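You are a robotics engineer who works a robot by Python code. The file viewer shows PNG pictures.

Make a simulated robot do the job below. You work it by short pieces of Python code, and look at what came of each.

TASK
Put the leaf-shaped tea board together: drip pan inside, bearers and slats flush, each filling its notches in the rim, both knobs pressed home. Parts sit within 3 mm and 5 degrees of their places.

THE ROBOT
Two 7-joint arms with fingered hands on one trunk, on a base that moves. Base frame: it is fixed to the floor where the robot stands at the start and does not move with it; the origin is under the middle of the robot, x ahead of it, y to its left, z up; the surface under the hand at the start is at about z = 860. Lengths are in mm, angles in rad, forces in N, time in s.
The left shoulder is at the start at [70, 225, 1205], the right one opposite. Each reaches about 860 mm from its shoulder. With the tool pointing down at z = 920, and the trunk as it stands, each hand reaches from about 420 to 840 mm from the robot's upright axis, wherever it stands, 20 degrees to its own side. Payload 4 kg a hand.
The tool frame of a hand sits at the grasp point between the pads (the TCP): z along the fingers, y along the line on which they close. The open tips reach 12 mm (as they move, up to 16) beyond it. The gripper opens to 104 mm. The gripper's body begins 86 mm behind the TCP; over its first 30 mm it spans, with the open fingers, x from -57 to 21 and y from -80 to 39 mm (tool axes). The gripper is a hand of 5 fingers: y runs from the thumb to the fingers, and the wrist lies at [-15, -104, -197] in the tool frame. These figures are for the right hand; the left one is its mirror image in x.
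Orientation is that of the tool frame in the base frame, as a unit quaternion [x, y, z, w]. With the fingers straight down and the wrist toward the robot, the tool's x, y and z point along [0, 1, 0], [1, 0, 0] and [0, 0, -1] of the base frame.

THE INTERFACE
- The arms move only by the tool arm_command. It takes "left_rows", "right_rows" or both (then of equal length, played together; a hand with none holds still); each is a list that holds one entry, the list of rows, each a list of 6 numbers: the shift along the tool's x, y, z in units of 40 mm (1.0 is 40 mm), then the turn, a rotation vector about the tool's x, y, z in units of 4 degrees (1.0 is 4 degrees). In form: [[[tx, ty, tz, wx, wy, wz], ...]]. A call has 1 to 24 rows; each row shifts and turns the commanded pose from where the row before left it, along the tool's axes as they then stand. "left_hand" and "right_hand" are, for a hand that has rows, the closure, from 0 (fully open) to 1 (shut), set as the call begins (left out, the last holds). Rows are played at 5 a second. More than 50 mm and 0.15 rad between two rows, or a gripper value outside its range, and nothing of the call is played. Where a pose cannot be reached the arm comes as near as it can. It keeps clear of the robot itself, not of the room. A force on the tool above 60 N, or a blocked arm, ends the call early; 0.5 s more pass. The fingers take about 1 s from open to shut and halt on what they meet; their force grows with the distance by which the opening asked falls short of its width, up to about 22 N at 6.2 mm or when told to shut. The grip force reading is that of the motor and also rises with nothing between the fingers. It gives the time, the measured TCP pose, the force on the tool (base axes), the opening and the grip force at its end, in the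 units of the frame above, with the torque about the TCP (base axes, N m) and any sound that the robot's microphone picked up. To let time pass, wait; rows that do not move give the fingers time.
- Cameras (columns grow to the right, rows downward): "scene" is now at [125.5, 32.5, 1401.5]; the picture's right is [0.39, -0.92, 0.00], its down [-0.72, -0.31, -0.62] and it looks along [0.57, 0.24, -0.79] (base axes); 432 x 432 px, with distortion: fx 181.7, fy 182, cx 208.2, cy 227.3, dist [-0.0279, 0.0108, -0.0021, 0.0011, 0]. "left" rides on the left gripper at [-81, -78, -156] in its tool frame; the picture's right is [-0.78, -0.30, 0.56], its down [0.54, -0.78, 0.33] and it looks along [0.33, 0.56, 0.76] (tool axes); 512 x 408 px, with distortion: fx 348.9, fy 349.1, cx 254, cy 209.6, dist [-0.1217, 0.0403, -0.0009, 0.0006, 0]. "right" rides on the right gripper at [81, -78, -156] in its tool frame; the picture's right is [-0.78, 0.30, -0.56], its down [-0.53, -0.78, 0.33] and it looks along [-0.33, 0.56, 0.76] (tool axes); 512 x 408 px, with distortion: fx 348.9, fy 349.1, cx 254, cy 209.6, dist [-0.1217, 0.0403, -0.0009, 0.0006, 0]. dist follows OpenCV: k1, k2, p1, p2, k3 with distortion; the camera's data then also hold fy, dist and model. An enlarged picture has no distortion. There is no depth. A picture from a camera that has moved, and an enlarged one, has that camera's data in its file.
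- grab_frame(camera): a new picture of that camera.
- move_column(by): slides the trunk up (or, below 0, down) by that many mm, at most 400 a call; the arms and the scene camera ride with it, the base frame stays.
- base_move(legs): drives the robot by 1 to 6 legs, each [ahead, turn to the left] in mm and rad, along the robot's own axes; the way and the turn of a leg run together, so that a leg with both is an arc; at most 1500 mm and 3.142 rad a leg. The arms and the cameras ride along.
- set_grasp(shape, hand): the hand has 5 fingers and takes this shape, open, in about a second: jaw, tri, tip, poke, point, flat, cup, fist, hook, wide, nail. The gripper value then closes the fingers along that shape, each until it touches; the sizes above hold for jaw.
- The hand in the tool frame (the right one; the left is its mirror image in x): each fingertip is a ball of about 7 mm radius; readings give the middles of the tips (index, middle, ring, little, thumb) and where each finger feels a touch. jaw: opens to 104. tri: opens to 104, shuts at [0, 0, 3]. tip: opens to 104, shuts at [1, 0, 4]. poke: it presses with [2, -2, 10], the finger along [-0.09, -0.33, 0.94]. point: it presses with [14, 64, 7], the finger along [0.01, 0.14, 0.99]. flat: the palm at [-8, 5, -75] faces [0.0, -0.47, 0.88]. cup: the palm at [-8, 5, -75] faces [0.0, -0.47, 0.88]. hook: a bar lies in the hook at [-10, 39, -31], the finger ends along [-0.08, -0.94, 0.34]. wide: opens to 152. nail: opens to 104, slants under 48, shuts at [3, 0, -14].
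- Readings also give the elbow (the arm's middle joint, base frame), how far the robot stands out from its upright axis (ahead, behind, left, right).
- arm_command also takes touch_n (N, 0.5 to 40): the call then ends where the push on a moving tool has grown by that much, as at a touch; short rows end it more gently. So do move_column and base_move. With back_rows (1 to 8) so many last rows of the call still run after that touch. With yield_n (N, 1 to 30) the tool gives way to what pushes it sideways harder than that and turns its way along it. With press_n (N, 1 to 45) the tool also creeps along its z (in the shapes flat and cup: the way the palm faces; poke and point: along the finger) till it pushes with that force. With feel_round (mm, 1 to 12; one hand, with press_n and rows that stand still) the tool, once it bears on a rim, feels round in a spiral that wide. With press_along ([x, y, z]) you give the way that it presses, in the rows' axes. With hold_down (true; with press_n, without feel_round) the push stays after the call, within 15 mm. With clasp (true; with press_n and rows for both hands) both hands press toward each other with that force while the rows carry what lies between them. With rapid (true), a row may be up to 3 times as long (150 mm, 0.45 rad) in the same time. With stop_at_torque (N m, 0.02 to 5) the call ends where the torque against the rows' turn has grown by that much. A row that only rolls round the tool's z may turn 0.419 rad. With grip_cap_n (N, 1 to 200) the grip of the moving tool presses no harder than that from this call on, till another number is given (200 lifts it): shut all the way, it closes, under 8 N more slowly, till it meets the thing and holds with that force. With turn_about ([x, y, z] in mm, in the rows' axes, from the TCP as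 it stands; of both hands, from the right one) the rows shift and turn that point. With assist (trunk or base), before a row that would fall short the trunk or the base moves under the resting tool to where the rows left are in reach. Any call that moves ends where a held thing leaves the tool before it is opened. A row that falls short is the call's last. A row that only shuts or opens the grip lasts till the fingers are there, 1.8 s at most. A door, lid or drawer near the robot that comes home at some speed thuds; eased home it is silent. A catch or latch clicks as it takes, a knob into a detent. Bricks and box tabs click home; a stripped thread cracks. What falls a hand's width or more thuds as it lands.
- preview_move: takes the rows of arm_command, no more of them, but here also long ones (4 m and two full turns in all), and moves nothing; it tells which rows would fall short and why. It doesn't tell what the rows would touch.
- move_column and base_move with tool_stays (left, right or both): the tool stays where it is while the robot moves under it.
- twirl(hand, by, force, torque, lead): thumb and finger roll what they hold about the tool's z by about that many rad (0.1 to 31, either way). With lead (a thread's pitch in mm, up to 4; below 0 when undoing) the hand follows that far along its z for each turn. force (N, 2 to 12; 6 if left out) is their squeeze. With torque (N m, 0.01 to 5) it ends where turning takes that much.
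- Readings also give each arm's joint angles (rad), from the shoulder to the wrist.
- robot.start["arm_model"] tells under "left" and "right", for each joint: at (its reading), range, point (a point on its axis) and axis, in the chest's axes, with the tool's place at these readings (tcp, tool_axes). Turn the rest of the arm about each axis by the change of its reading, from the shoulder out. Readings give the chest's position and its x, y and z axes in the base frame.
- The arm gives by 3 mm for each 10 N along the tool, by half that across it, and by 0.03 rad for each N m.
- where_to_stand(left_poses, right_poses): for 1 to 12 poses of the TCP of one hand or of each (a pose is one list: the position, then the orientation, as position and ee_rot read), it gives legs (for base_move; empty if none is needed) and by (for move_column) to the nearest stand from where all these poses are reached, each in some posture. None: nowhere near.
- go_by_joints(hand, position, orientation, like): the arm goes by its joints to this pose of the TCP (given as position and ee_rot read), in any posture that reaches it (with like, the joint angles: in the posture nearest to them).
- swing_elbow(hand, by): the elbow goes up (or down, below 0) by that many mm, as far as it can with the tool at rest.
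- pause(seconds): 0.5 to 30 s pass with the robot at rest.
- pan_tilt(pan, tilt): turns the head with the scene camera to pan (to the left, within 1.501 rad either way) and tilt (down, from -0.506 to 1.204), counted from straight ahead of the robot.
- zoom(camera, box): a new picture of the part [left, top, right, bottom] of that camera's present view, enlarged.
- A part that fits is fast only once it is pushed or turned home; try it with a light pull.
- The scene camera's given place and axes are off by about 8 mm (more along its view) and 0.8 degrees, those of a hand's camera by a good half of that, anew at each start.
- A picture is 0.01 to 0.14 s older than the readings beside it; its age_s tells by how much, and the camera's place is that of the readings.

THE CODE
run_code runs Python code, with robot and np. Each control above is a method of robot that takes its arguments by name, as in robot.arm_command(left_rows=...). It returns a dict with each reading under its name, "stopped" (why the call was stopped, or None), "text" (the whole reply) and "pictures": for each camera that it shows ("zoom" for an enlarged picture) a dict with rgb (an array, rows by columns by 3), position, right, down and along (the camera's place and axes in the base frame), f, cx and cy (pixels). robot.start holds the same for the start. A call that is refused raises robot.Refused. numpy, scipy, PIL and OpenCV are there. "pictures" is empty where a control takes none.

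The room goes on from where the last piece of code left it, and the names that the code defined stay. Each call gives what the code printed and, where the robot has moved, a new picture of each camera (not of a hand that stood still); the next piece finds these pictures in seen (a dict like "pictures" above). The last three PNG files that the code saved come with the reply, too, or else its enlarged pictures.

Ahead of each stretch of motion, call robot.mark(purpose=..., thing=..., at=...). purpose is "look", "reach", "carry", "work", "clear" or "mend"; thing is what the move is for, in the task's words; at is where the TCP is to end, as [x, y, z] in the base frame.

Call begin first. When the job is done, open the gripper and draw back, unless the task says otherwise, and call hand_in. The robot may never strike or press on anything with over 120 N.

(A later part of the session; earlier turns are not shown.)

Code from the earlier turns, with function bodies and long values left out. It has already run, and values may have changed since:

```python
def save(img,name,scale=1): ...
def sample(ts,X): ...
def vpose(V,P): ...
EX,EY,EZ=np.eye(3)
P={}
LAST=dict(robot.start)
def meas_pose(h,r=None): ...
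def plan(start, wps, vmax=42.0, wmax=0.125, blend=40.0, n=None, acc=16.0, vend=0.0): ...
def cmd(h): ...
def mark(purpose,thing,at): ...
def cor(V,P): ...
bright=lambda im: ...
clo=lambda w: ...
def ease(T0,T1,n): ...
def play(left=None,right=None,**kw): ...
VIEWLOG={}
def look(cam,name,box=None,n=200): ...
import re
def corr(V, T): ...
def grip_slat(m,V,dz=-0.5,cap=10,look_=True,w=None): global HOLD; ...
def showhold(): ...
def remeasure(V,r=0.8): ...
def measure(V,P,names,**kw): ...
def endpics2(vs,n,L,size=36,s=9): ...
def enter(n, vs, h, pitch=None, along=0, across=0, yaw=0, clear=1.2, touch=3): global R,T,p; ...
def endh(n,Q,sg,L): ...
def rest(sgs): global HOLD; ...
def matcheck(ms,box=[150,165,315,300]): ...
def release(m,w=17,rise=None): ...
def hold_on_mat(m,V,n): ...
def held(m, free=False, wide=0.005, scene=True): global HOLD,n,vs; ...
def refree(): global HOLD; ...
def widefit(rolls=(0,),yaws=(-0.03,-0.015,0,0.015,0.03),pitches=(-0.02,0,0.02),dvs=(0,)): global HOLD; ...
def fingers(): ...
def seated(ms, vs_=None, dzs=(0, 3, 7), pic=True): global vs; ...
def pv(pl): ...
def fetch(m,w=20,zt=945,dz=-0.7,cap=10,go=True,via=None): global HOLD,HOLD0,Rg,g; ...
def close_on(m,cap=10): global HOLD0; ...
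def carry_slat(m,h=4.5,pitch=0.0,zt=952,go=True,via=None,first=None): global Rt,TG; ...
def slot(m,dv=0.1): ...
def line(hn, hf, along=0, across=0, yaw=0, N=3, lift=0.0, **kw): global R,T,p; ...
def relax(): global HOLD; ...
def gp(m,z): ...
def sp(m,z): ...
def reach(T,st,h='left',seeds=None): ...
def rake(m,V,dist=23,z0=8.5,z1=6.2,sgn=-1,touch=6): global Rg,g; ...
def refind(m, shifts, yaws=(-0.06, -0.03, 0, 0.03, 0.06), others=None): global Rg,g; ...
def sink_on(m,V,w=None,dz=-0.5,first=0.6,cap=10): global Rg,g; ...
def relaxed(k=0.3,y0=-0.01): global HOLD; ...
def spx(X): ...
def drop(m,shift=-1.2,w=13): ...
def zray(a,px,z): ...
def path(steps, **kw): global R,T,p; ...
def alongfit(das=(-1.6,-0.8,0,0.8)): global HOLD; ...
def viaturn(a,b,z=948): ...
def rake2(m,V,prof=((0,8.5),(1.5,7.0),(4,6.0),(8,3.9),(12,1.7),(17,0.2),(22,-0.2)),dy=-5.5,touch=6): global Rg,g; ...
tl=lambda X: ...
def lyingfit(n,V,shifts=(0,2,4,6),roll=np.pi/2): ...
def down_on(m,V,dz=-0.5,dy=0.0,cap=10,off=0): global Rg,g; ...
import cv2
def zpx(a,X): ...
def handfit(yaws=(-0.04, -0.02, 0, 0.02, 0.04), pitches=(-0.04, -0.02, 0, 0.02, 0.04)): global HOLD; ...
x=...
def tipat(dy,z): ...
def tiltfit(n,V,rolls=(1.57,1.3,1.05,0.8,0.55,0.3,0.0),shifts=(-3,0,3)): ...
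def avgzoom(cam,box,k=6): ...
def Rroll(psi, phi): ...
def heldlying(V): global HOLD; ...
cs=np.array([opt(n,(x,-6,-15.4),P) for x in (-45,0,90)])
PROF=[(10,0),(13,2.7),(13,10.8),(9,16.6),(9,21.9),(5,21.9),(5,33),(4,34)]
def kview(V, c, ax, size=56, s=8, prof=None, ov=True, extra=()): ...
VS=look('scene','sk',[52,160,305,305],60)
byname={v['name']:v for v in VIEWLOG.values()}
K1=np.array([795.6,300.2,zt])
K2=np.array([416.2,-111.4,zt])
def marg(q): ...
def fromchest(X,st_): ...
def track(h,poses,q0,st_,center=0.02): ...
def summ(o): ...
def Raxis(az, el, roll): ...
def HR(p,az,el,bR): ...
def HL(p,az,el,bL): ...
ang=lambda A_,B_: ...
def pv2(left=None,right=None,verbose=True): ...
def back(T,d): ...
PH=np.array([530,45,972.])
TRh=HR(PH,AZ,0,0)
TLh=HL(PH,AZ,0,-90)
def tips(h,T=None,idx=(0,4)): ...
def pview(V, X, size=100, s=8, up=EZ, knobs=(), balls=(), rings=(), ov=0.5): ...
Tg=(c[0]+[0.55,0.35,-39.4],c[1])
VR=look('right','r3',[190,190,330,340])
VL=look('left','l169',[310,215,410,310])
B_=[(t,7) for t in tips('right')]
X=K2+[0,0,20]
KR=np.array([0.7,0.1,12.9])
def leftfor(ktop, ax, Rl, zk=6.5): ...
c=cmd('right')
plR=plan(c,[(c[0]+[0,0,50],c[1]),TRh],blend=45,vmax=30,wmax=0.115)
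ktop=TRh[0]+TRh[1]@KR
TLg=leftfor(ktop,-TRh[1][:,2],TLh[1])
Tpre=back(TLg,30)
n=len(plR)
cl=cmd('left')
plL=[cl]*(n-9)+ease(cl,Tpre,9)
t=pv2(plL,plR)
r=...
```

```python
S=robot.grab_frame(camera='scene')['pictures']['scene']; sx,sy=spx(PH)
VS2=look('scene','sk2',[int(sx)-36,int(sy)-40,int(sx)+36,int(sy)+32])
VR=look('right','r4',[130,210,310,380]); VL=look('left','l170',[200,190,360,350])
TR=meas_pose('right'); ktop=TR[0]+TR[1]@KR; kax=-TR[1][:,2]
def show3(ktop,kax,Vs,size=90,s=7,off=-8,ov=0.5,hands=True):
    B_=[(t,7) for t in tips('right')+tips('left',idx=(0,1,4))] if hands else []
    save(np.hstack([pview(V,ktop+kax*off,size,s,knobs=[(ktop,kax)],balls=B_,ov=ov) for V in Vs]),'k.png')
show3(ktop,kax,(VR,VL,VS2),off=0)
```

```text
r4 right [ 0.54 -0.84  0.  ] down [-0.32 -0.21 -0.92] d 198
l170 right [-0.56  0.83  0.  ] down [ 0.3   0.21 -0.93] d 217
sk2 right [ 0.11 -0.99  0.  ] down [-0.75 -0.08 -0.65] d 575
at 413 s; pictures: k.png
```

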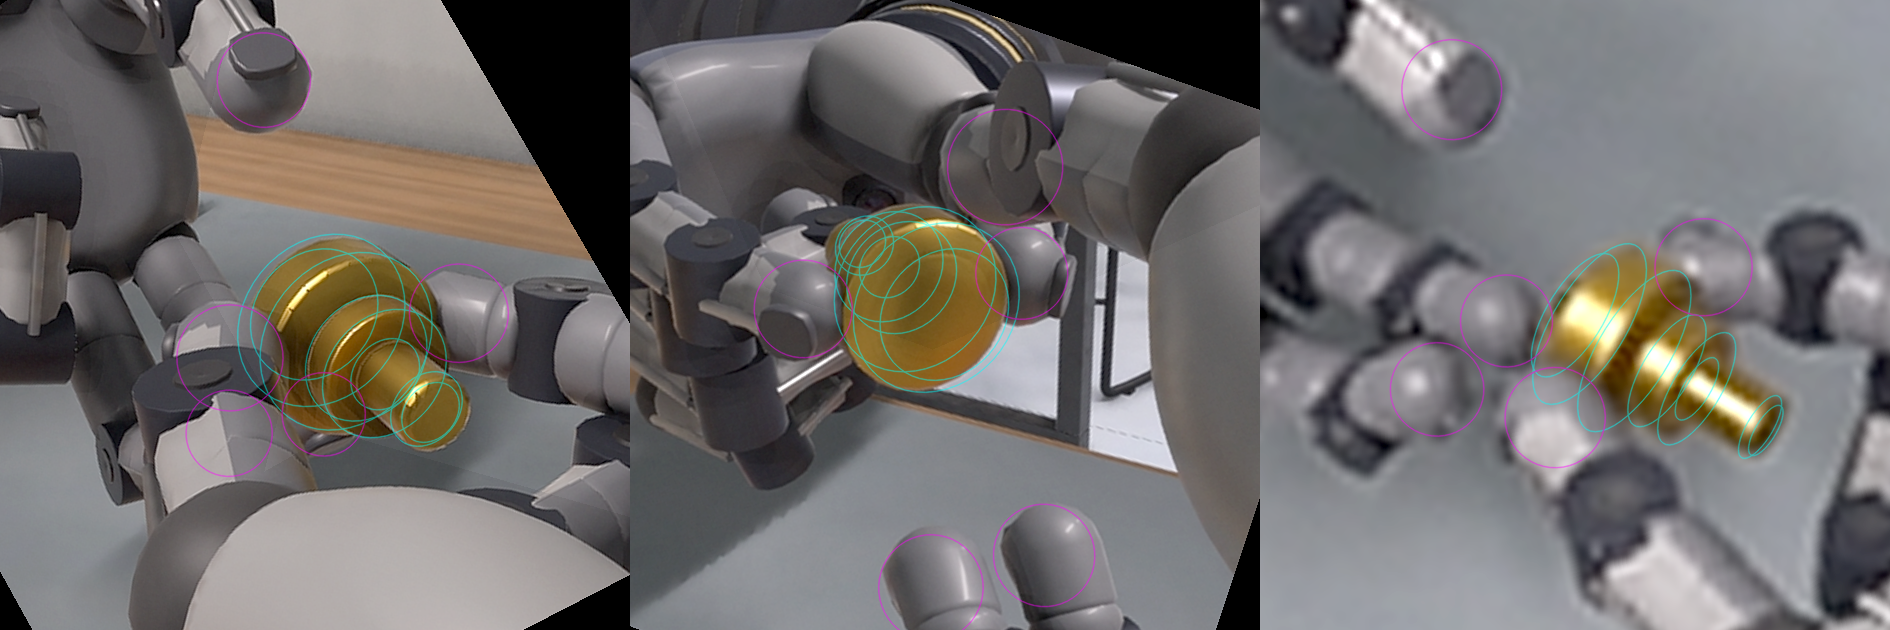

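```python
kt=ktop+[0.5,-1.0,0]; cl=cmd('left'); ml=meas_pose('left')
tgt=kt+kax*2.5-ml[1][:,1]*0.5
Tg=(cl[0]+(tgt-ml[0]),cl[1]); print((Tg[0]-cl[0])@cl[1])
mark('reach','knob',tgt)
r=play(ease(cl,Tg,5),None)
ml=meas_pose('left'); e=(tgt-ml[0])@ml[1]; print('rest',e.round(2))
if r['stopped'] is None and np.linalg.norm(LAST['left_contact_force'])<3 and np.abs(e).max()<1.6:
    r=play([Tg]*3,None,lh=1.0,grip_cap_n=16)
print(re.findall(r'(?:right|left)_(?:grip|finger|touch|contact).*',LAST['text']))
VS2=look('scene','sk3',[int(sx)-36,int(sy)-40,int(sx)+36,int(sy)+32])
VR=look('right','r5',[130,210,310,380]); VL=look('left','l171',[180,190,340,350])
show3(kt,kax,(VR,VL,VS2),off=8,ov=0.35)
```

```text
[ 2.02060416 -1.17406125 30.39676943]
left t 414.7 pos [534.8  54.6 973. ] err [ 1.   0.1 -1.9] rot err [ 0.0041 -0.0012  0.0064] F [0.1, 1.4, 0.4] T [-0.01, -0.03, 0.03] w 40.1 gf 0.1 stopped None
rest [-2.15  0.72  0.64]
['left_contact_force: [0.1, 1.4, 0.4]', 'left_grip_width: 40.1', 'left_gripper_force: 0.1', 'left_fingertips: [[-9.0, 28.2, 4.4], [8.3, 27.7, 5.1], [25.1, -7.5, -55.7], [35.4, -9.1, -62.0], [0.6, -29.3, 2.9]]', 'right_contact_force: [0.7, 0.7, -0.5]', 'right_grip_width: 20.9', 'right_gripper_force: 14.0', 'right_fingertips: [[1.3, 18.4, 3.9], [-8.7, -3.0, -58.7], [-25.0, -3.6, -65.0], [-36.8, -6.2, -70.8], [1.3, -16.8, 3.0]]', 'right_touch: [[0.7, 14.6, 4.1], -, -, -, [2.1, -12.4, 2.6]]']
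r5 right [ 0.52 -0.85  0.  ] down [-0.34 -0.21 -0.92] d 191
l171 right [-0.54  0.84  0.  ] down [ 0.34  0.22 -0.91] d 196
sk3 right [ 0.09 -1.    0.  ] down [-0.76 -0.07 -0.65] d 572
at 415 s; pictures: scene, left, k.png
```

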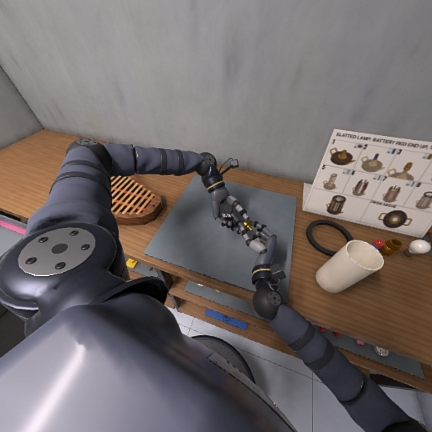

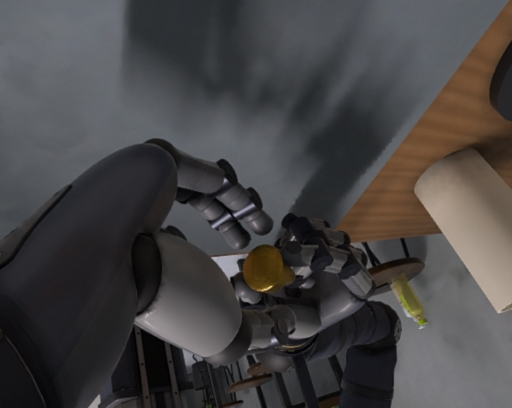

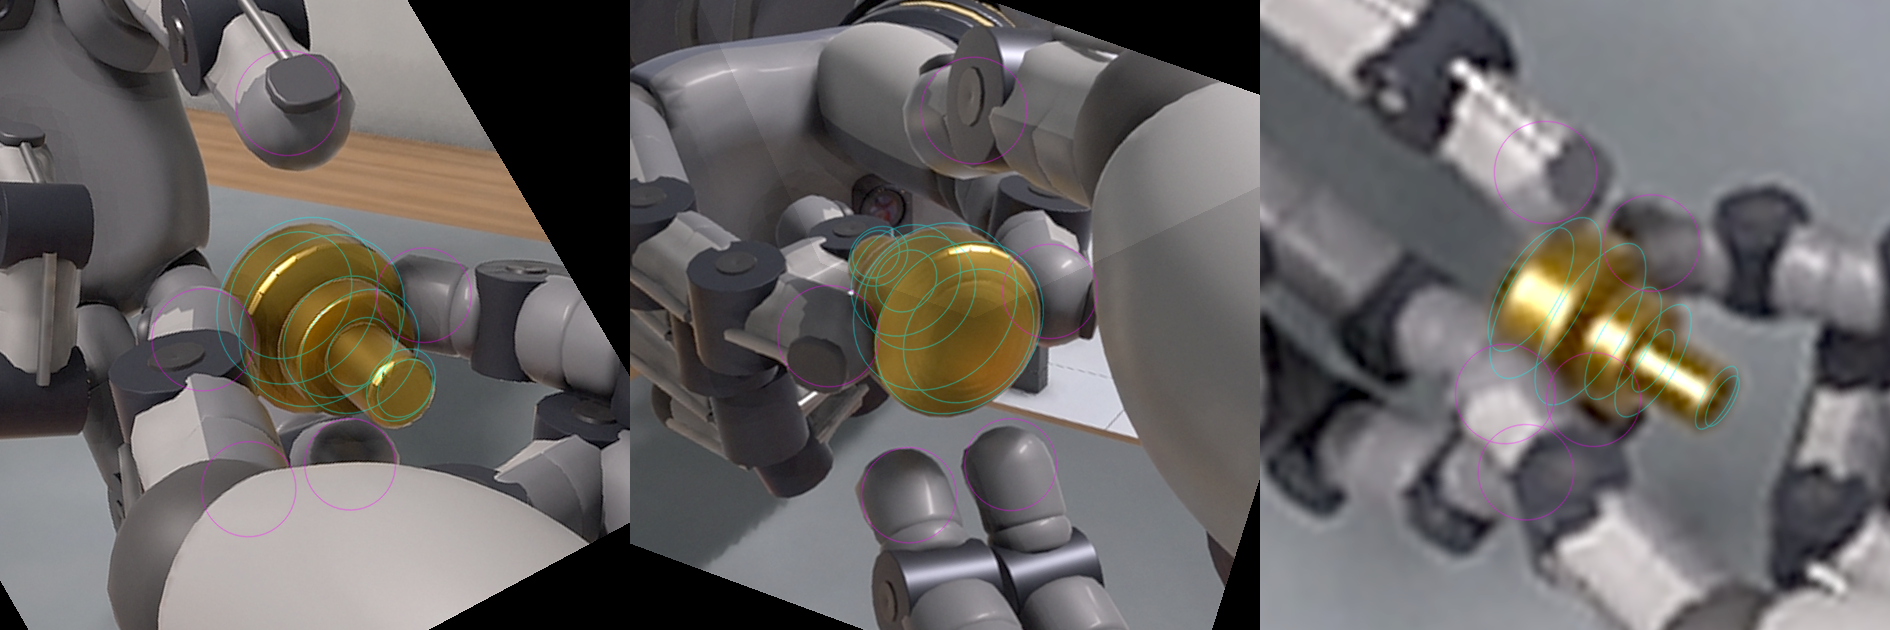

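```python
cl=cmd('left'); Tg=(cl[0]+cl[1]@[-1.2,1.0,0],cl[1])
r=play([Tg]*3,None,lh=1.0,grip_cap_n=16)
print(re.findall(r'(?:right|left)_(?:grip|finger|touch|contact).*',LAST['text']))
VS2=look('scene','sk4',[int(sx)-36,int(sy)-40,int(sx)+36,int(sy)+32])
VR=look('right','r6',[130,210,310,380]); VL=look('left','l172',[180,190,340,350])
show3(kt,kax,(VR,VL,VS2),off=8,ov=0.35)
```

```text
left t 415.8 pos [537.1  53.7 973.9] err [ 2.3 -0.1  0. ] rot err [0.0045 0.0002 0.0105] F [0.0, -0.8, 0.2] T [0.01, 0.01, 0.0] w 18.8 gf 8.8 stopped None
['left_contact_force: [0.0, -0.8, 0.2]', 'left_grip_width: 18.8', 'left_gripper_force: 8.8', 'left_fingertips: [[-9.7, 17.0, 3.6], [8.6, 17.6, 4.5], [25.1, -7.5, -55.7], [35.4, -9.1, -62.0], [-0.3, -18.4, 2.9]]', 'left_touch: [[-7.3, 11.8, 4.9], [7.0, 12.5, 4.5], -, -, [-1.2, -12.0, 2.3]]', 'right_contact_force: [0.2, -0.3, 0.6]', 'right_grip_width: 20.9', 'right_gripper_force: 14.2', 'right_fingertips: [[1.3, 18.4, 3.9], [-8.7, -3.0, -58.7], [-25.0, -3.6, -65.0], [-36.8, -6.2, -70.8], [1.3, -16.8, 3.0]]', 'right_touch: [[1.1, 14.4, 4.2], -, -, -, [2.2, -12.2, 2.7]]']
r6 right [ 0.52 -0.85  0.  ] down [-0.34 -0.21 -0.92] d 191
l172 right [-0.54  0.84  0.  ] down [ 0.34  0.22 -0.91] d 198
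sk4 right [ 0.09 -1.    0.  ] down [-0.76 -0.07 -0.65] d 572
at 416 s; pictures: scene, left, k.png
```

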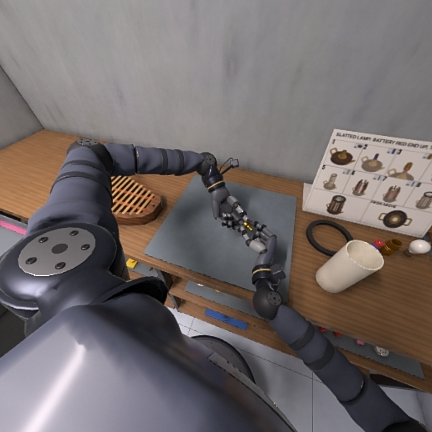

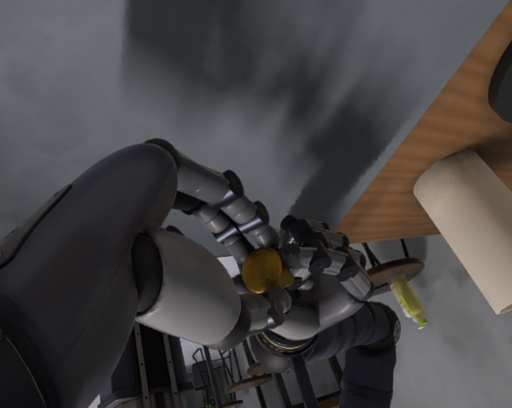

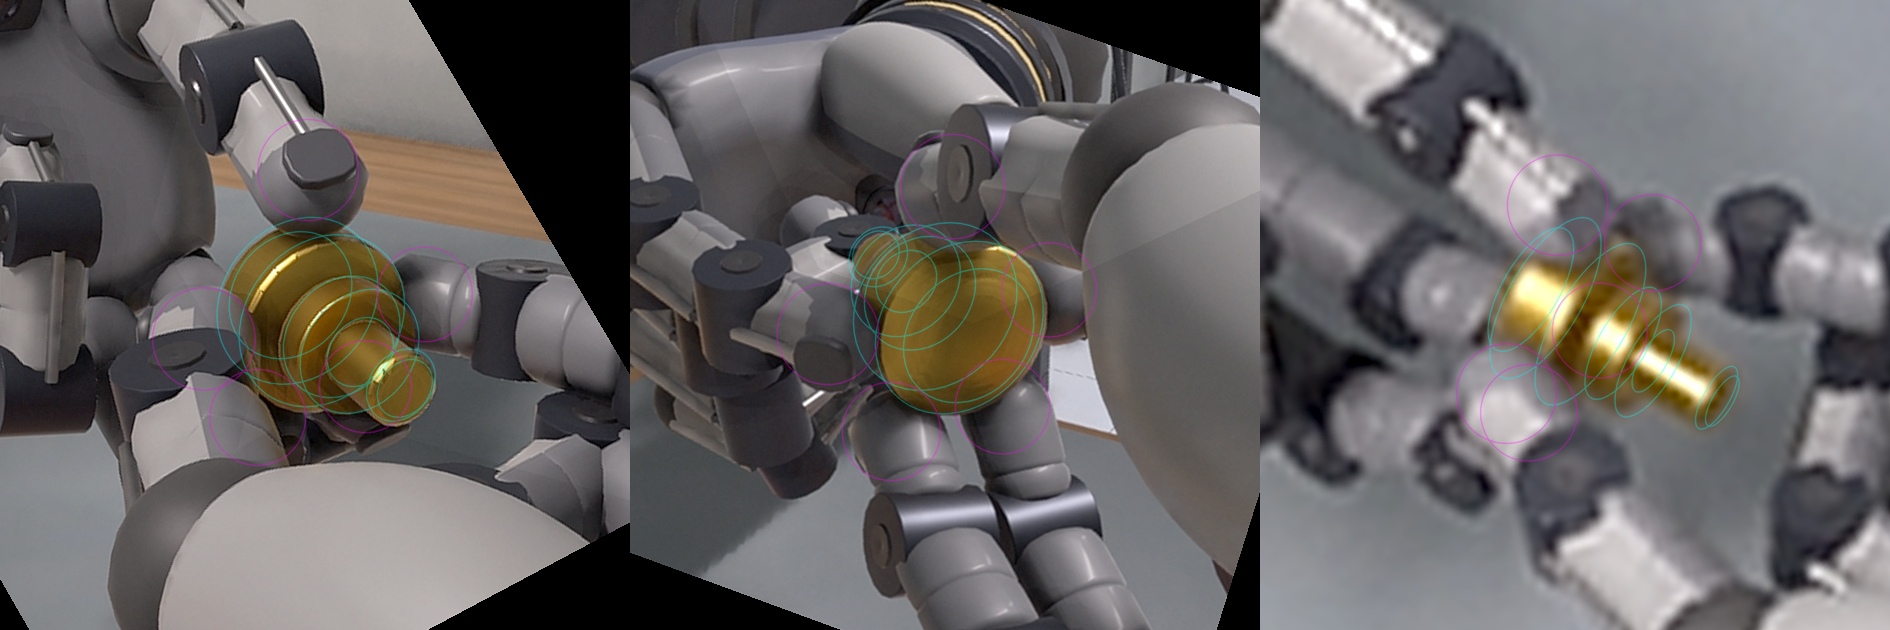

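```python
c=cmd('right'); Tb=back(c,55)
mark('clear','knob',Tb[0])
r=play(None,[c]*2+ease(c,Tb,5),rh=clo(46))
print(re.findall(r'(?:right|left)_(?:grip|finger|touch|contact).*',LAST['text']))
VS2=look('scene','sk5',[int(sx)-36,int(sy)-40,int(sx)+36,int(sy)+32])
VR=look('right','r7',[130,210,310,380]); VL=look('left','l173',[180,190,340,350])
ml=meas_pose('left'); kax=ml[1][:,2]; kt=ml[0]+ml[1]@[-0.6,1.0,-2.5]
show3(kt,kax,(VR,VL,VS2),off=14,ov=0.4,size=70,s=9)
```

```text
right t 418.7 pos [ 5.003e+02 -8.000e-01  9.703e+02] err [ 0.   0.5 -1.7] rot err [-0.0033  0.003   0.0013] F [-0.8, -0.7, 0.6] T [0.0, -0.01, -0.03] w 44.8 gf 0.1 stopped None
['left_contact_force: [-0.3, -0.4, 0.7]', 'left_grip_width: 18.3', 'left_gripper_force: 15.7', 'left_fingertips: [[-9.7, 17.0, 3.6], [9.6, 17.1, 3.4], [25.6, -5.0, -64.8], [37.2, -6.9, -69.7], [0.2, -15.4, 2.6]]', 'left_touch: [[-6.8, 13.2, 4.2], [7.1, 13.1, 4.0], -, -, [-1.4, -10.0, 2.7]]', 'right_contact_force: [-0.8, -0.7, 0.6]', 'right_grip_width: 44.8', 'right_gripper_force: 0.1', 'right_fingertips: [[0.0, 29.9, 3.6], [-9.4, -3.0, -47.1], [-24.7, -6.3, -56.4], [-35.6, -9.1, -61.9], [0.3, -31.2, 3.3]]']
r7 right [ 0.61 -0.8   0.  ] down [-0.26 -0.2  -0.95] d 233
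l173 right [-0.55  0.84  0.  ] down [ 0.33  0.22 -0.92] d 202
sk5 right [ 0.08 -1.    0.  ] down [-0.76 -0.06 -0.65] d 570
at 419 s; pictures: scene, right, k.png
```

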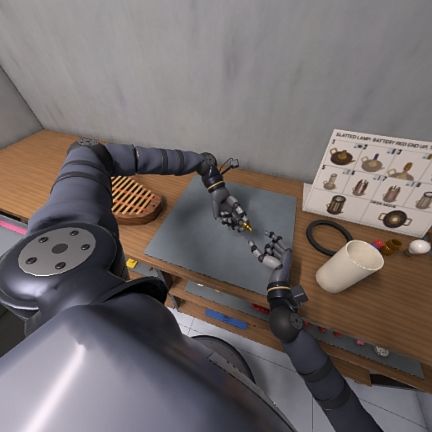

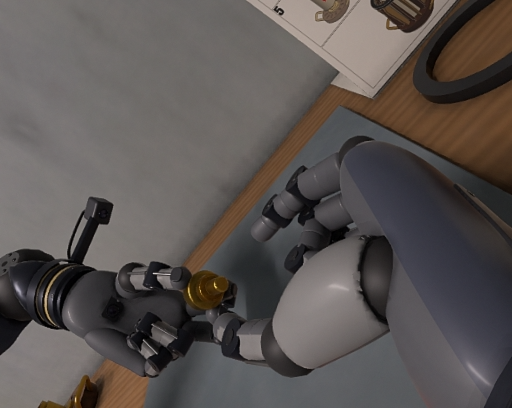

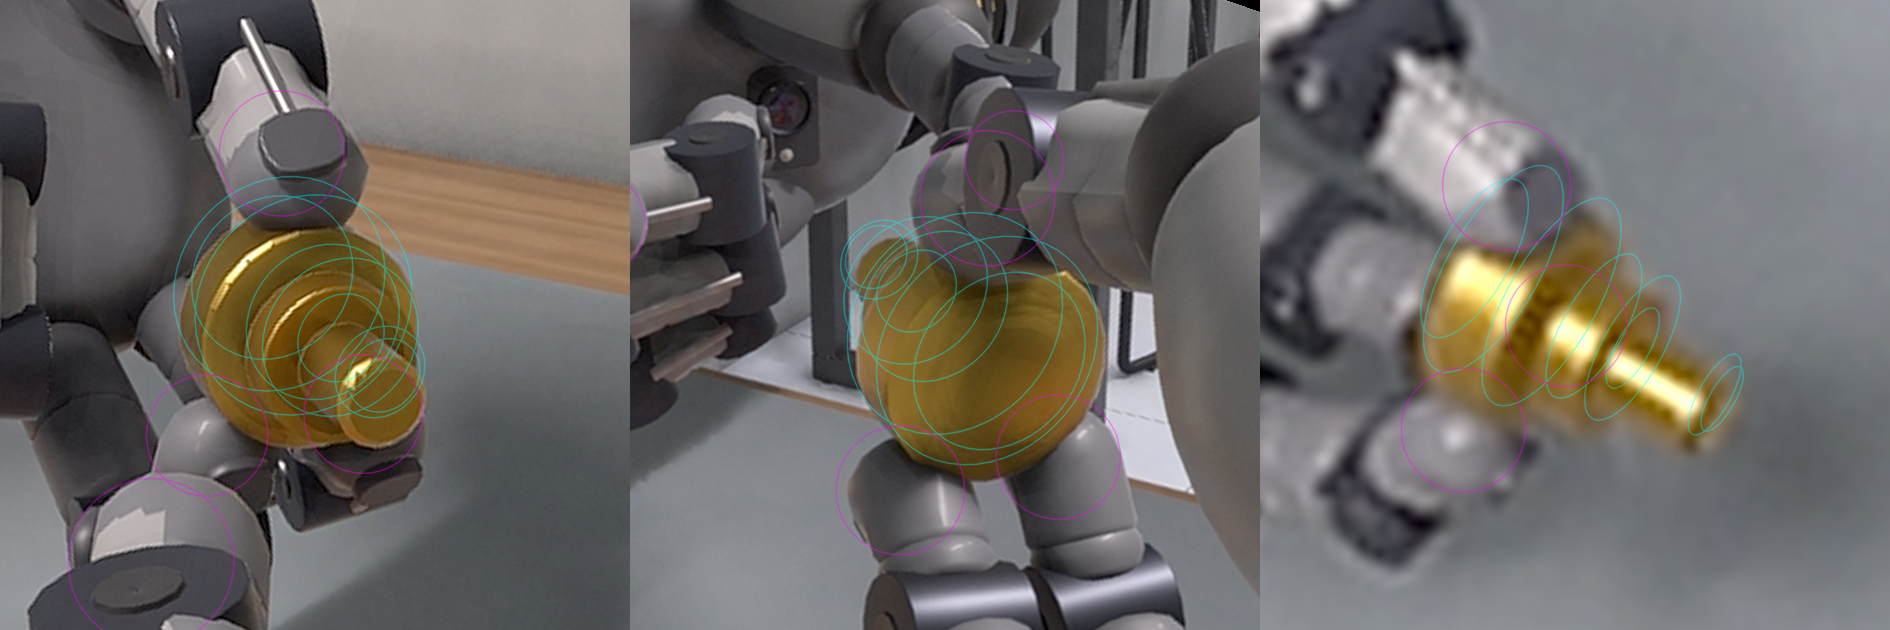

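```python
from scipy.optimize import least_squares
from scipy import ndimage as ndi
class KV:
    def __init__(s,V,X,size=64,sc=8,balls=()):
        s.V=V; s.size=size; s.sc=sc; s.pos,_=vpose(V,P); X=np.array(X,float); v=X-s.pos; s.d=np.linalg.norm(v); s.v=v/s.d
        s.e1=np.cross(s.v,EZ); s.e1/=np.linalg.norm(s.e1); s.e2=np.cross(s.v,s.e1)
        gg=np.arange(-size/2,size/2,1/sc); s.im=sample(cor(V,P),X+gg[None,:,None]*s.e1+gg[:,None,None]*s.e2)
        f=ndi.gaussian_filter(s.im.astype(float),(1,1,0)); s.g=(f[...,1]-f[...,2])/(f[...,1]+f[...,2]+8); s.balls=balls; s.valid=ndi.binary_erosion(s.im.sum(2)>0,iterations=6)
    def pr(s,Y):
        w=(Y-s.pos)/((Y-s.pos)@s.v)[...,None]*s.d; return np.stack([w@s.e1,w@s.e2],-1)
    def px(s,uv): return (uv+s.size/2)*s.sc
TH=np.linspace(0,2*np.pi,120,endpoint=False)
def kpts(c,ax,prof):
    b1=np.cross(ax,[0.31,0.52,0.8]); b1/=np.linalg.norm(b1); b2=np.cross(ax,b1)
    return np.array([c+ax*z+r_*(np.cos(TH)[:,None]*b1+np.sin(TH)[:,None]*b2) for r_,z in prof])
def ksil(kv,c,ax,prof):
    # outline points as (ring i, ring j, angle index a, angle index b, t) with normals
    uv=kv.pr(kpts(c,ax,prof)); hulls=[]; out=[]
    for i in range(len(prof)-1):
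        pts=np.vstack([uv[i],uv[i+1]]); idx=cv2.convexHull(pts.astype(np.float32),returnPoints=False)[:,0]; hulls.append((idx,pts[idx].astype(np.float32)))
    for i,(idx,H) in enumerate(hulls):
        cen=H.mean(0)
        for a,b in zip(idx,np.roll(idx,-1)):
            ia,ib=i*120+a,i*120+b; pa,pb=uv.reshape(-1,2)[[ia,ib]]; L=np.linalg.norm(pb-pa)
            if L<1e-3: continue
            n=np.array([pb[1]-pa[1],pa[0]-pb[0]])/L; n*=np.sign(n@(pa-cen)); m=max(1,int(L/0.6))
            for t in (np.arange(m)+0.5)/m:
                p=pa+t*(pb-pa)
                if all(cv2.pointPolygonTest(H2,(float(p[0]),float(p[1])),True)<-0.05 for j,(_,H2) in enumerate(hulls) if j!=i) : out.append((ia,ib,t,n,p,L/m))
    return out
def kmeas(kv,c,ax,prof,off,rr,thr=0.10):
    M=[]; ds=np.arange(-rr-0.5,rr+0.5,0.1)
    for ia,ib,t,n,p,L in ksil(kv,c,ax,prof):
        p=p+off
        if any(np.linalg.norm(p-kv.pr(np.array(b)))<r_ for b,r_ in kv.balls): continue
        q=kv.px(p+ds[:,None]*n)
        if q.min()<1 or q.max()>kv.size*kv.sc-2 or not kv.valid[q[:,1].astype(int),q[:,0].astype(int)].all(): continue
        g=ndi.map_coordinates(kv.g,[q[:,1],q[:,0]],order=1); d=g[:-8]-g[8:]; k=int(np.argmax(d))
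        if d[k]<thr or k in (0,len(d)-1): continue
        w=np.clip(d-0.6*d[k],0,None); w[np.abs(np.arange(len(d))-k)>6]=0; x=(w*(ds[4:-4])).sum()/w.sum()
        M.append((ia,ib,t,n,p+n*x,np.sqrt(L/0.6)))
    return [np.array(x) for x in zip(*M)] if M else None
def kres(kv,M,c,ax,prof,off):
    if M is None: return np.zeros(0)
    uv=kv.pr(kpts(c,ax,prof).reshape(-1,3)); p=uv[M[0]]*(1-M[2][:,None])+uv[M[1]]*M[2][:,None]+off
    return ((p-M[4])*M[3]).sum(1)*M[5]
def kdraw(kv,c,ax,prof,off,M=None):
    o=bright(kv.im).copy()
    for ia,ib,t,n,p,L in ksil(kv,c,ax,prof): cv2.circle(o,tuple(np.round(kv.px(p+off)).astype(int).tolist()),1,(0,255,255),-1)
    if M is not None:
        for p in M[4]: cv2.circle(o,tuple(np.round(kv.px(p)).astype(int).tolist()),1,(255,0,0),-1)
    return o
def mkprof(x): return [(x[0],0),(x[1],x[2]),(x[1],x[3]),(x[4],x[5]),(x[4],x[6]),(x[7],x[6]+0.01),(x[7],x[8]-0.8),(x[7]-0.8,x[8])]
# profile from the standing knobs
kvs=[KV(byname['l168'],K2+[0,0,17]),KV(byname['r2'],K2+[0,0,17]),KV(VS,K2+[0,0,17]),KV(VS,K1+[0,0,17]),KV(byname['l119'],K2+[0,0,17]),KV(byname['l69'],K1+[0,0,17])]
cs=[K2,K2,K2,K1,K2,K1]; x0=np.array([10,13,2.7,10.8,9,16.0,21.9,5,34]); x=np.r_[x0,[1,0,-0.9,0,0,0,0,0,0,0,0,0]]
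for rr in (1.5,1.0,0.7):
    Ms=[kmeas(kv,c_,EZ,mkprof(x),x[9+2*i:11+2*i],rr,0.07) for i,(kv,c_) in enumerate(zip(kvs,cs))]
    f=lambda x:np.r_[np.concatenate([kres(kv,M,c_,EZ,mkprof(x),x[9+2*i:11+2*i]) for i,(kv,c_,M) in enumerate(zip(kvs,cs,Ms))])/0.2,(x[:9]-x0)/0.7,x[9:]/2]
    x=least_squares(f,x,loss='soft_l1').x
print(x.round(2),[0 if M is None else len(M[0]) for M in Ms]); PROF2=mkprof(x)
ims=[kdraw(kv,c_,EZ,PROF2,x[9+2*i:11+2*i],M) for i,(kv,c_,M) in enumerate(zip(kvs,cs,Ms))]
save(np.vstack([np.hstack(ims[:3]),np.hstack(ims[3:])]),'k.png')
```

```text
Traceback (most recent call last):
  File "code241", line 55, in <module>
    kvs=[KV(byname['l168'],K2+[0,0,17]),KV(byname['r2'],K2+[0,0,17]),KV(VS,K2+[0,0,17]),KV(VS,K1+[0,0,17]),KV(byname['l119'],K2+[0,0,17]),KV(byname['l69'],K1+[0,0,17])]
            ~~~~~~^^^^^^^^
KeyError: 'l168'
at 419 s; pictures: none, as the robot has not moved
```

```python
byname.update({V['name']:V for V in VIEWLOG.values()})
print([k for k in byname if k>='l166' and len(k)==4 and k.startswith('l1')])
lst=[(byname.get('l168'),K2),(VS,K2),(VS,K1),(byname['l119'],K2),(byname['l69'],K1),(byname.get('l169'),K2)]
lst=[(V,c_) for V,c_ in lst if V is not None]
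kvs=[KV(V,c_+[0,0,17]) for V,c_ in lst]; cs=[c_ for V,c_ in lst]
x0=np.array([10,13,2.7,10.8,9,16.0,21.9,5,34]); x=np.r_[x0,np.zeros(2*len(lst))]
for rr in (1.8,1.0,0.7):
    Ms=[kmeas(kv,c_,EZ,mkprof(x),x[9+2*i:11+2*i],rr,0.07) for i,(kv,c_) in enumerate(zip(kvs,cs))]
    f=lambda x:np.r_[np.concatenate([kres(kv,M,c_,EZ,mkprof(x),x[9+2*i:11+2*i]) for i,(kv,c_,M) in enumerate(zip(kvs,cs,Ms))])/0.2,(x[:9]-x0)/0.7,x[9:]/2]
    x=least_squares(f,x,loss='soft_l1').x
print(x.round(2),[0 if M is None else len(M[0]) for M in Ms]); PROF2=mkprof(x)
ims=[kdraw(kv,c_,EZ,PROF2,x[9+2*i:11+2*i],M) for i,(kv,c_,M) in enumerate(zip(kvs,cs,Ms))]
while len(ims)<6: ims.append(ims[0]*0)
save(np.vstack([np.hstack(ims[:3]),np.hstack(ims[3:])]),'k.png')
```

```text
['l166', 'l167', 'l169', 'l170', 'l171', 'l173']
[ 1.199e+01  1.230e+01  1.970e+00  8.970e+00  8.430e+00  1.305e+01
  2.190e+01  4.480e+00  3.113e+01  1.000e-02 -3.080e+00 -5.800e-01
 -2.100e+00 -4.900e-01 -9.200e-01  5.000e-02 -2.150e+00  9.000e-01
 -2.760e+00] [12, 110, 34, 85, 145]
at 419 s; pictures: k.png
```

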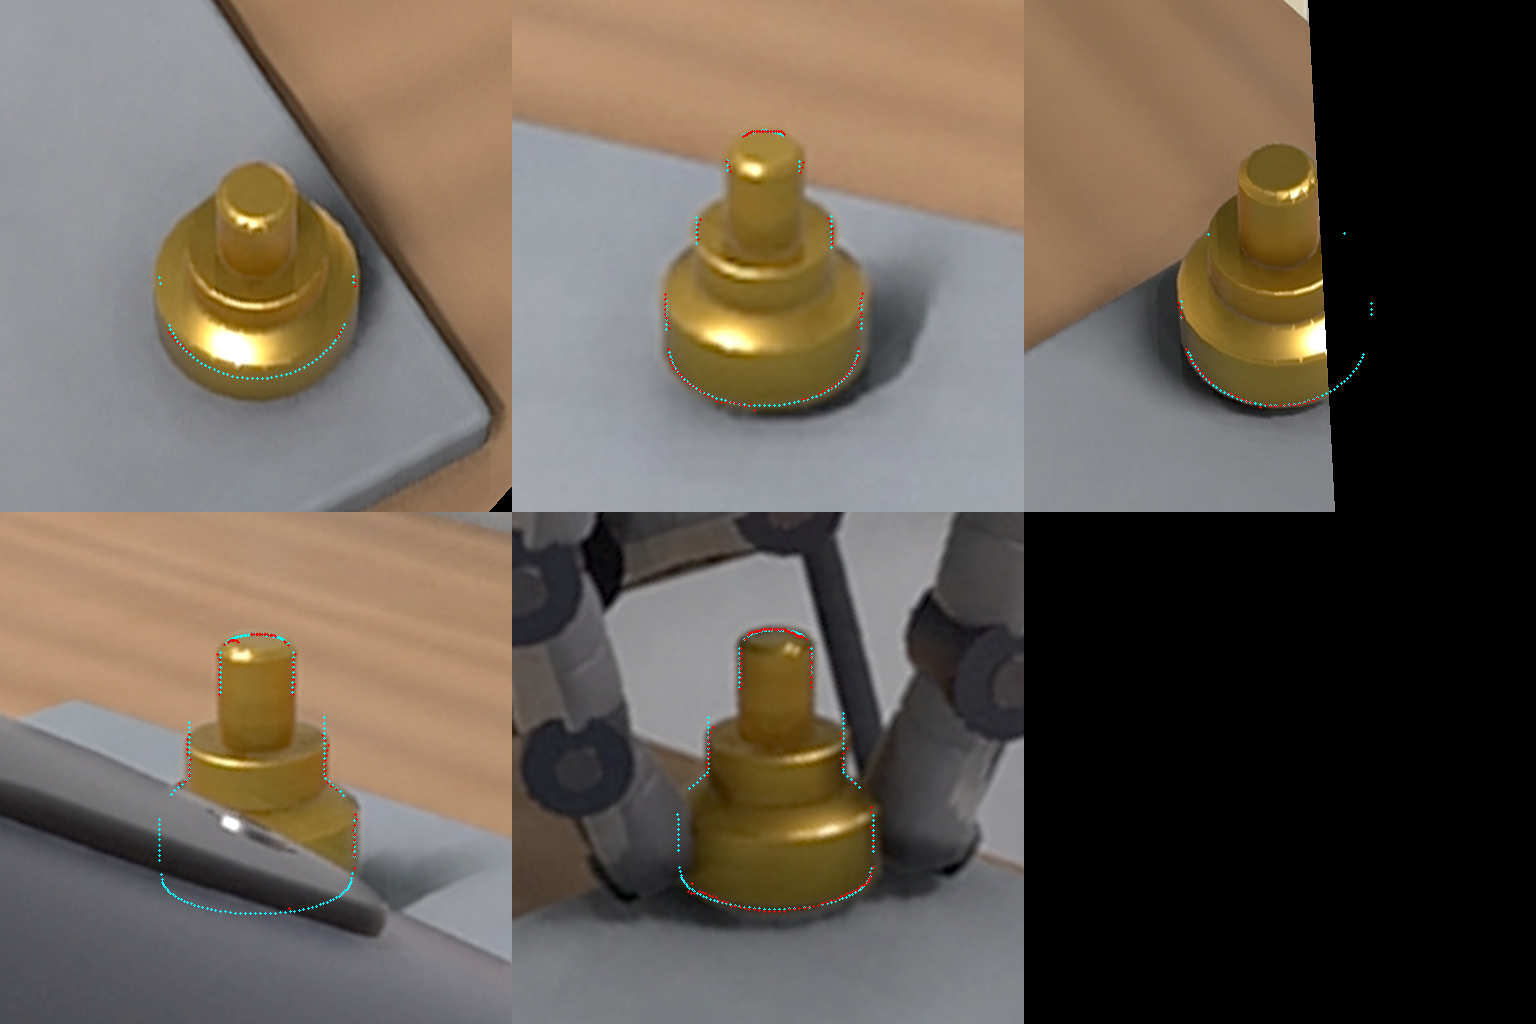

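```python
def ksil(kv,c,ax,prof):
    uv=kv.pr(kpts(c,ax,prof)); hulls=[]; out=[]; seen_=set(); fl=uv.reshape(-1,2)
    for i in range(len(prof)-1):
        pts=np.vstack([uv[i],uv[i+1]]); idx=cv2.convexHull(pts.astype(np.float32),returnPoints=False)[:,0]; hulls.append((idx,pts[idx].astype(np.float32)))
    for i,(idx,H) in enumerate(hulls):
        cen=H.mean(0)
        for a,b in zip(idx,np.roll(idx,-1)):
            ia,ib=i*120+a,i*120+b
            if (ia,ib) in seen_: continue
            seen_.add((ia,ib)); pa,pb=fl[[ia,ib]]; L=np.linalg.norm(pb-pa)
            if L<0.05: continue
            n=np.array([pb[1]-pa[1],pa[0]-pb[0]])/L; n*=np.sign(n@(pa-cen)); m=max(1,int(L/0.6))
            for t in (np.arange(m)+0.5)/m:
                p=pa+t*(pb-pa); p2=p+0.15*n
                if all(cv2.pointPolygonTest(H2,(float(p2[0]),float(p2[1])),False)<0 for _,H2 in hulls): out.append((ia,ib,t,n,p,L/m))
    return out
def kres(kv,M,c,ax,prof,off,b=0.0):
    if M is None: return np.zeros(0)
    uv=kv.pr(kpts(c,ax,prof).reshape(-1,3)); p=uv[M[0]]*(1-M[2][:,None])+uv[M[1]]*M[2][:,None]+off
    return (((p-M[4])*M[3]).sum(1)-b)*M[5]
nv=len(lst); x=np.r_[x0,np.zeros(2*nv),np.full(nv,0.3)]; sg=np.array([1,0.1,1,1,0.15,1,1,0.1,1])
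for rr in (1.8,1.0,0.8):
    Ms=[kmeas(kv,c_,EZ,mkprof(x),x[9+2*i:11+2*i],rr,0.07) for i,(kv,c_) in enumerate(zip(kvs,cs))]
    f=lambda x:np.r_[np.concatenate([kres(kv,M,c_,EZ,mkprof(x),x[9+2*i:11+2*i],x[9+2*nv+i]) for i,(kv,c_,M) in enumerate(zip(kvs,cs,Ms))])/0.3,(x[:9]-x0)/sg,x[9:]/1.0]
    x=least_squares(f,x,loss='soft_l1').x
np.set_printoptions(suppress=True)
print(x.round(2),[0 if M is None else len(M[0]) for M in Ms]); PROF2=mkprof(x)
ims=[kdraw(kv,c_,EZ,PROF2,x[9+2*i:11+2*i],M) for i,(kv,c_,M) in enumerate(zip(kvs,cs,Ms))]
while len(ims)<6: ims.append(ims[0]*0)
save(np.vstack([np.hstack(ims[:3]),np.hstack(ims[3:])]),'k.png')
```

```text
[12.09 12.94  1.76 10.63  9.05 13.83 19.7   5.   32.67 -0.06 -0.14 -0.42
 -0.97 -0.3  -0.56  0.02 -0.93  1.01 -1.77  0.34  0.46  0.38  0.42  0.63] [200, 258, 136, 201, 218]
at 419 s; pictures: k.png
```

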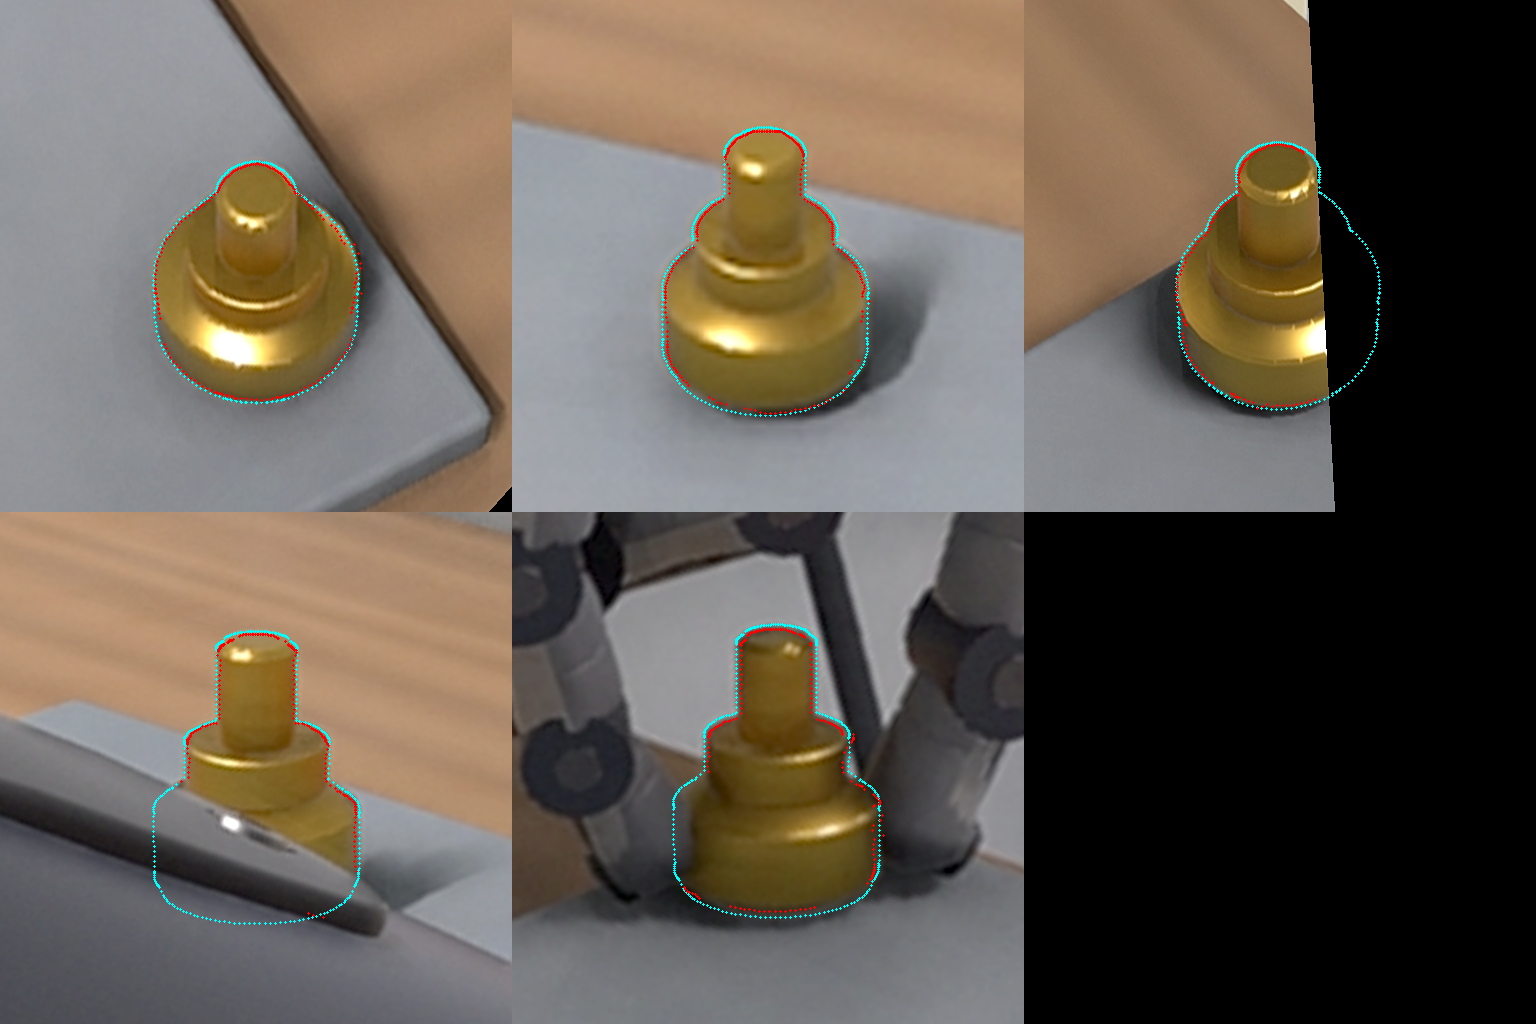

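```python
PROF2=[(10.2,0),(13,2.9),(13,11.8),(9,15),(9,21),(5,21.01),(5,33.1),(4.2,33.9)]; PROF=PROF2
def kpose(T,x):
    ax=np.array([x[3],x[4],1.0]); ax/=np.linalg.norm(ax); return T[0]+T[1]@(x[:3]-7*ax),T[1]@ax   # x[:3]: the axis point 7 mm under the head's top
def kfit(Vs,T,x0,sig_off,balls,rs=(2.5,1.5,1.0,0.8),sig0=(2,2,3,0.15,0.15),name='k.png',size=64):
    c,ax=kpose(T,np.array(x0)); kvs=[KV(V,c+17*ax,size=size,balls=b) for V,b in zip(Vs,balls)]; nv=len(Vs); x=np.r_[x0,np.zeros(2*nv)]
    for rr in rs:
        Ms=[kmeas(kv,*kpose(T,x),PROF2,x[5+2*i:7+2*i],rr,0.08) for i,kv in enumerate(kvs)]
        f=lambda x:np.r_[np.concatenate([kres(kv,M,*kpose(T,x),PROF2,x[5+2*i:7+2*i],0.35) for i,(kv,M) in enumerate(zip(kvs,Ms))])/0.4,(x[:5]-x0)/np.array(sig0),x[5:]/np.repeat(sig_off,2)]
        o=least_squares(f,x,loss=lambda z:np.array([np.where(np.arange(len(z))<len(z)-len(x),np.log1p(z),z),np.where(np.arange(len(z))<len(z)-len(x),1/(1+z),1),np.where(np.arange(len(z))<len(z)-len(x),-1/(1+z)**2,0)])); x=o.x
    print('pose',x[:3].round(2),'tilt',x[3:5].round(3),'offs',x[5:].round(2),[0 if M is None else len(M[0]) for M in Ms])
    save(np.hstack([kdraw(kv,*kpose(T,x),PROF2,x[5+2*i:7+2*i],M) for i,(kv,M) in enumerate(zip(kvs,Ms))]),name,1.2)
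    return x
ml=meas_pose('left'); tl_=tips('left',ml,(0,1,4))
XK=kfit([VR,VL,VS2],ml,np.array([-0.2,3.0,4.5,0,0.0]),[1.0,0.2,1.0],[[(tl_[2],9)],[(tl_[2],10)],[(tl_[2],10)]])
print('pin end in tool',ml[1].T@(kpose(ml,XK)[0]+34*kpose(ml,XK)[1]-ml[0]))
```

```text
pose [0.83 3.78 5.04] tilt [ 0.014 -0.019] offs [ 1.54  0.54  0.09  0.07 -1.19 -1.69] [162, 154, 139]
pin end in tool [ 1.21849041  3.26507642 32.03341959]
at 419 s; pictures: k.png
```

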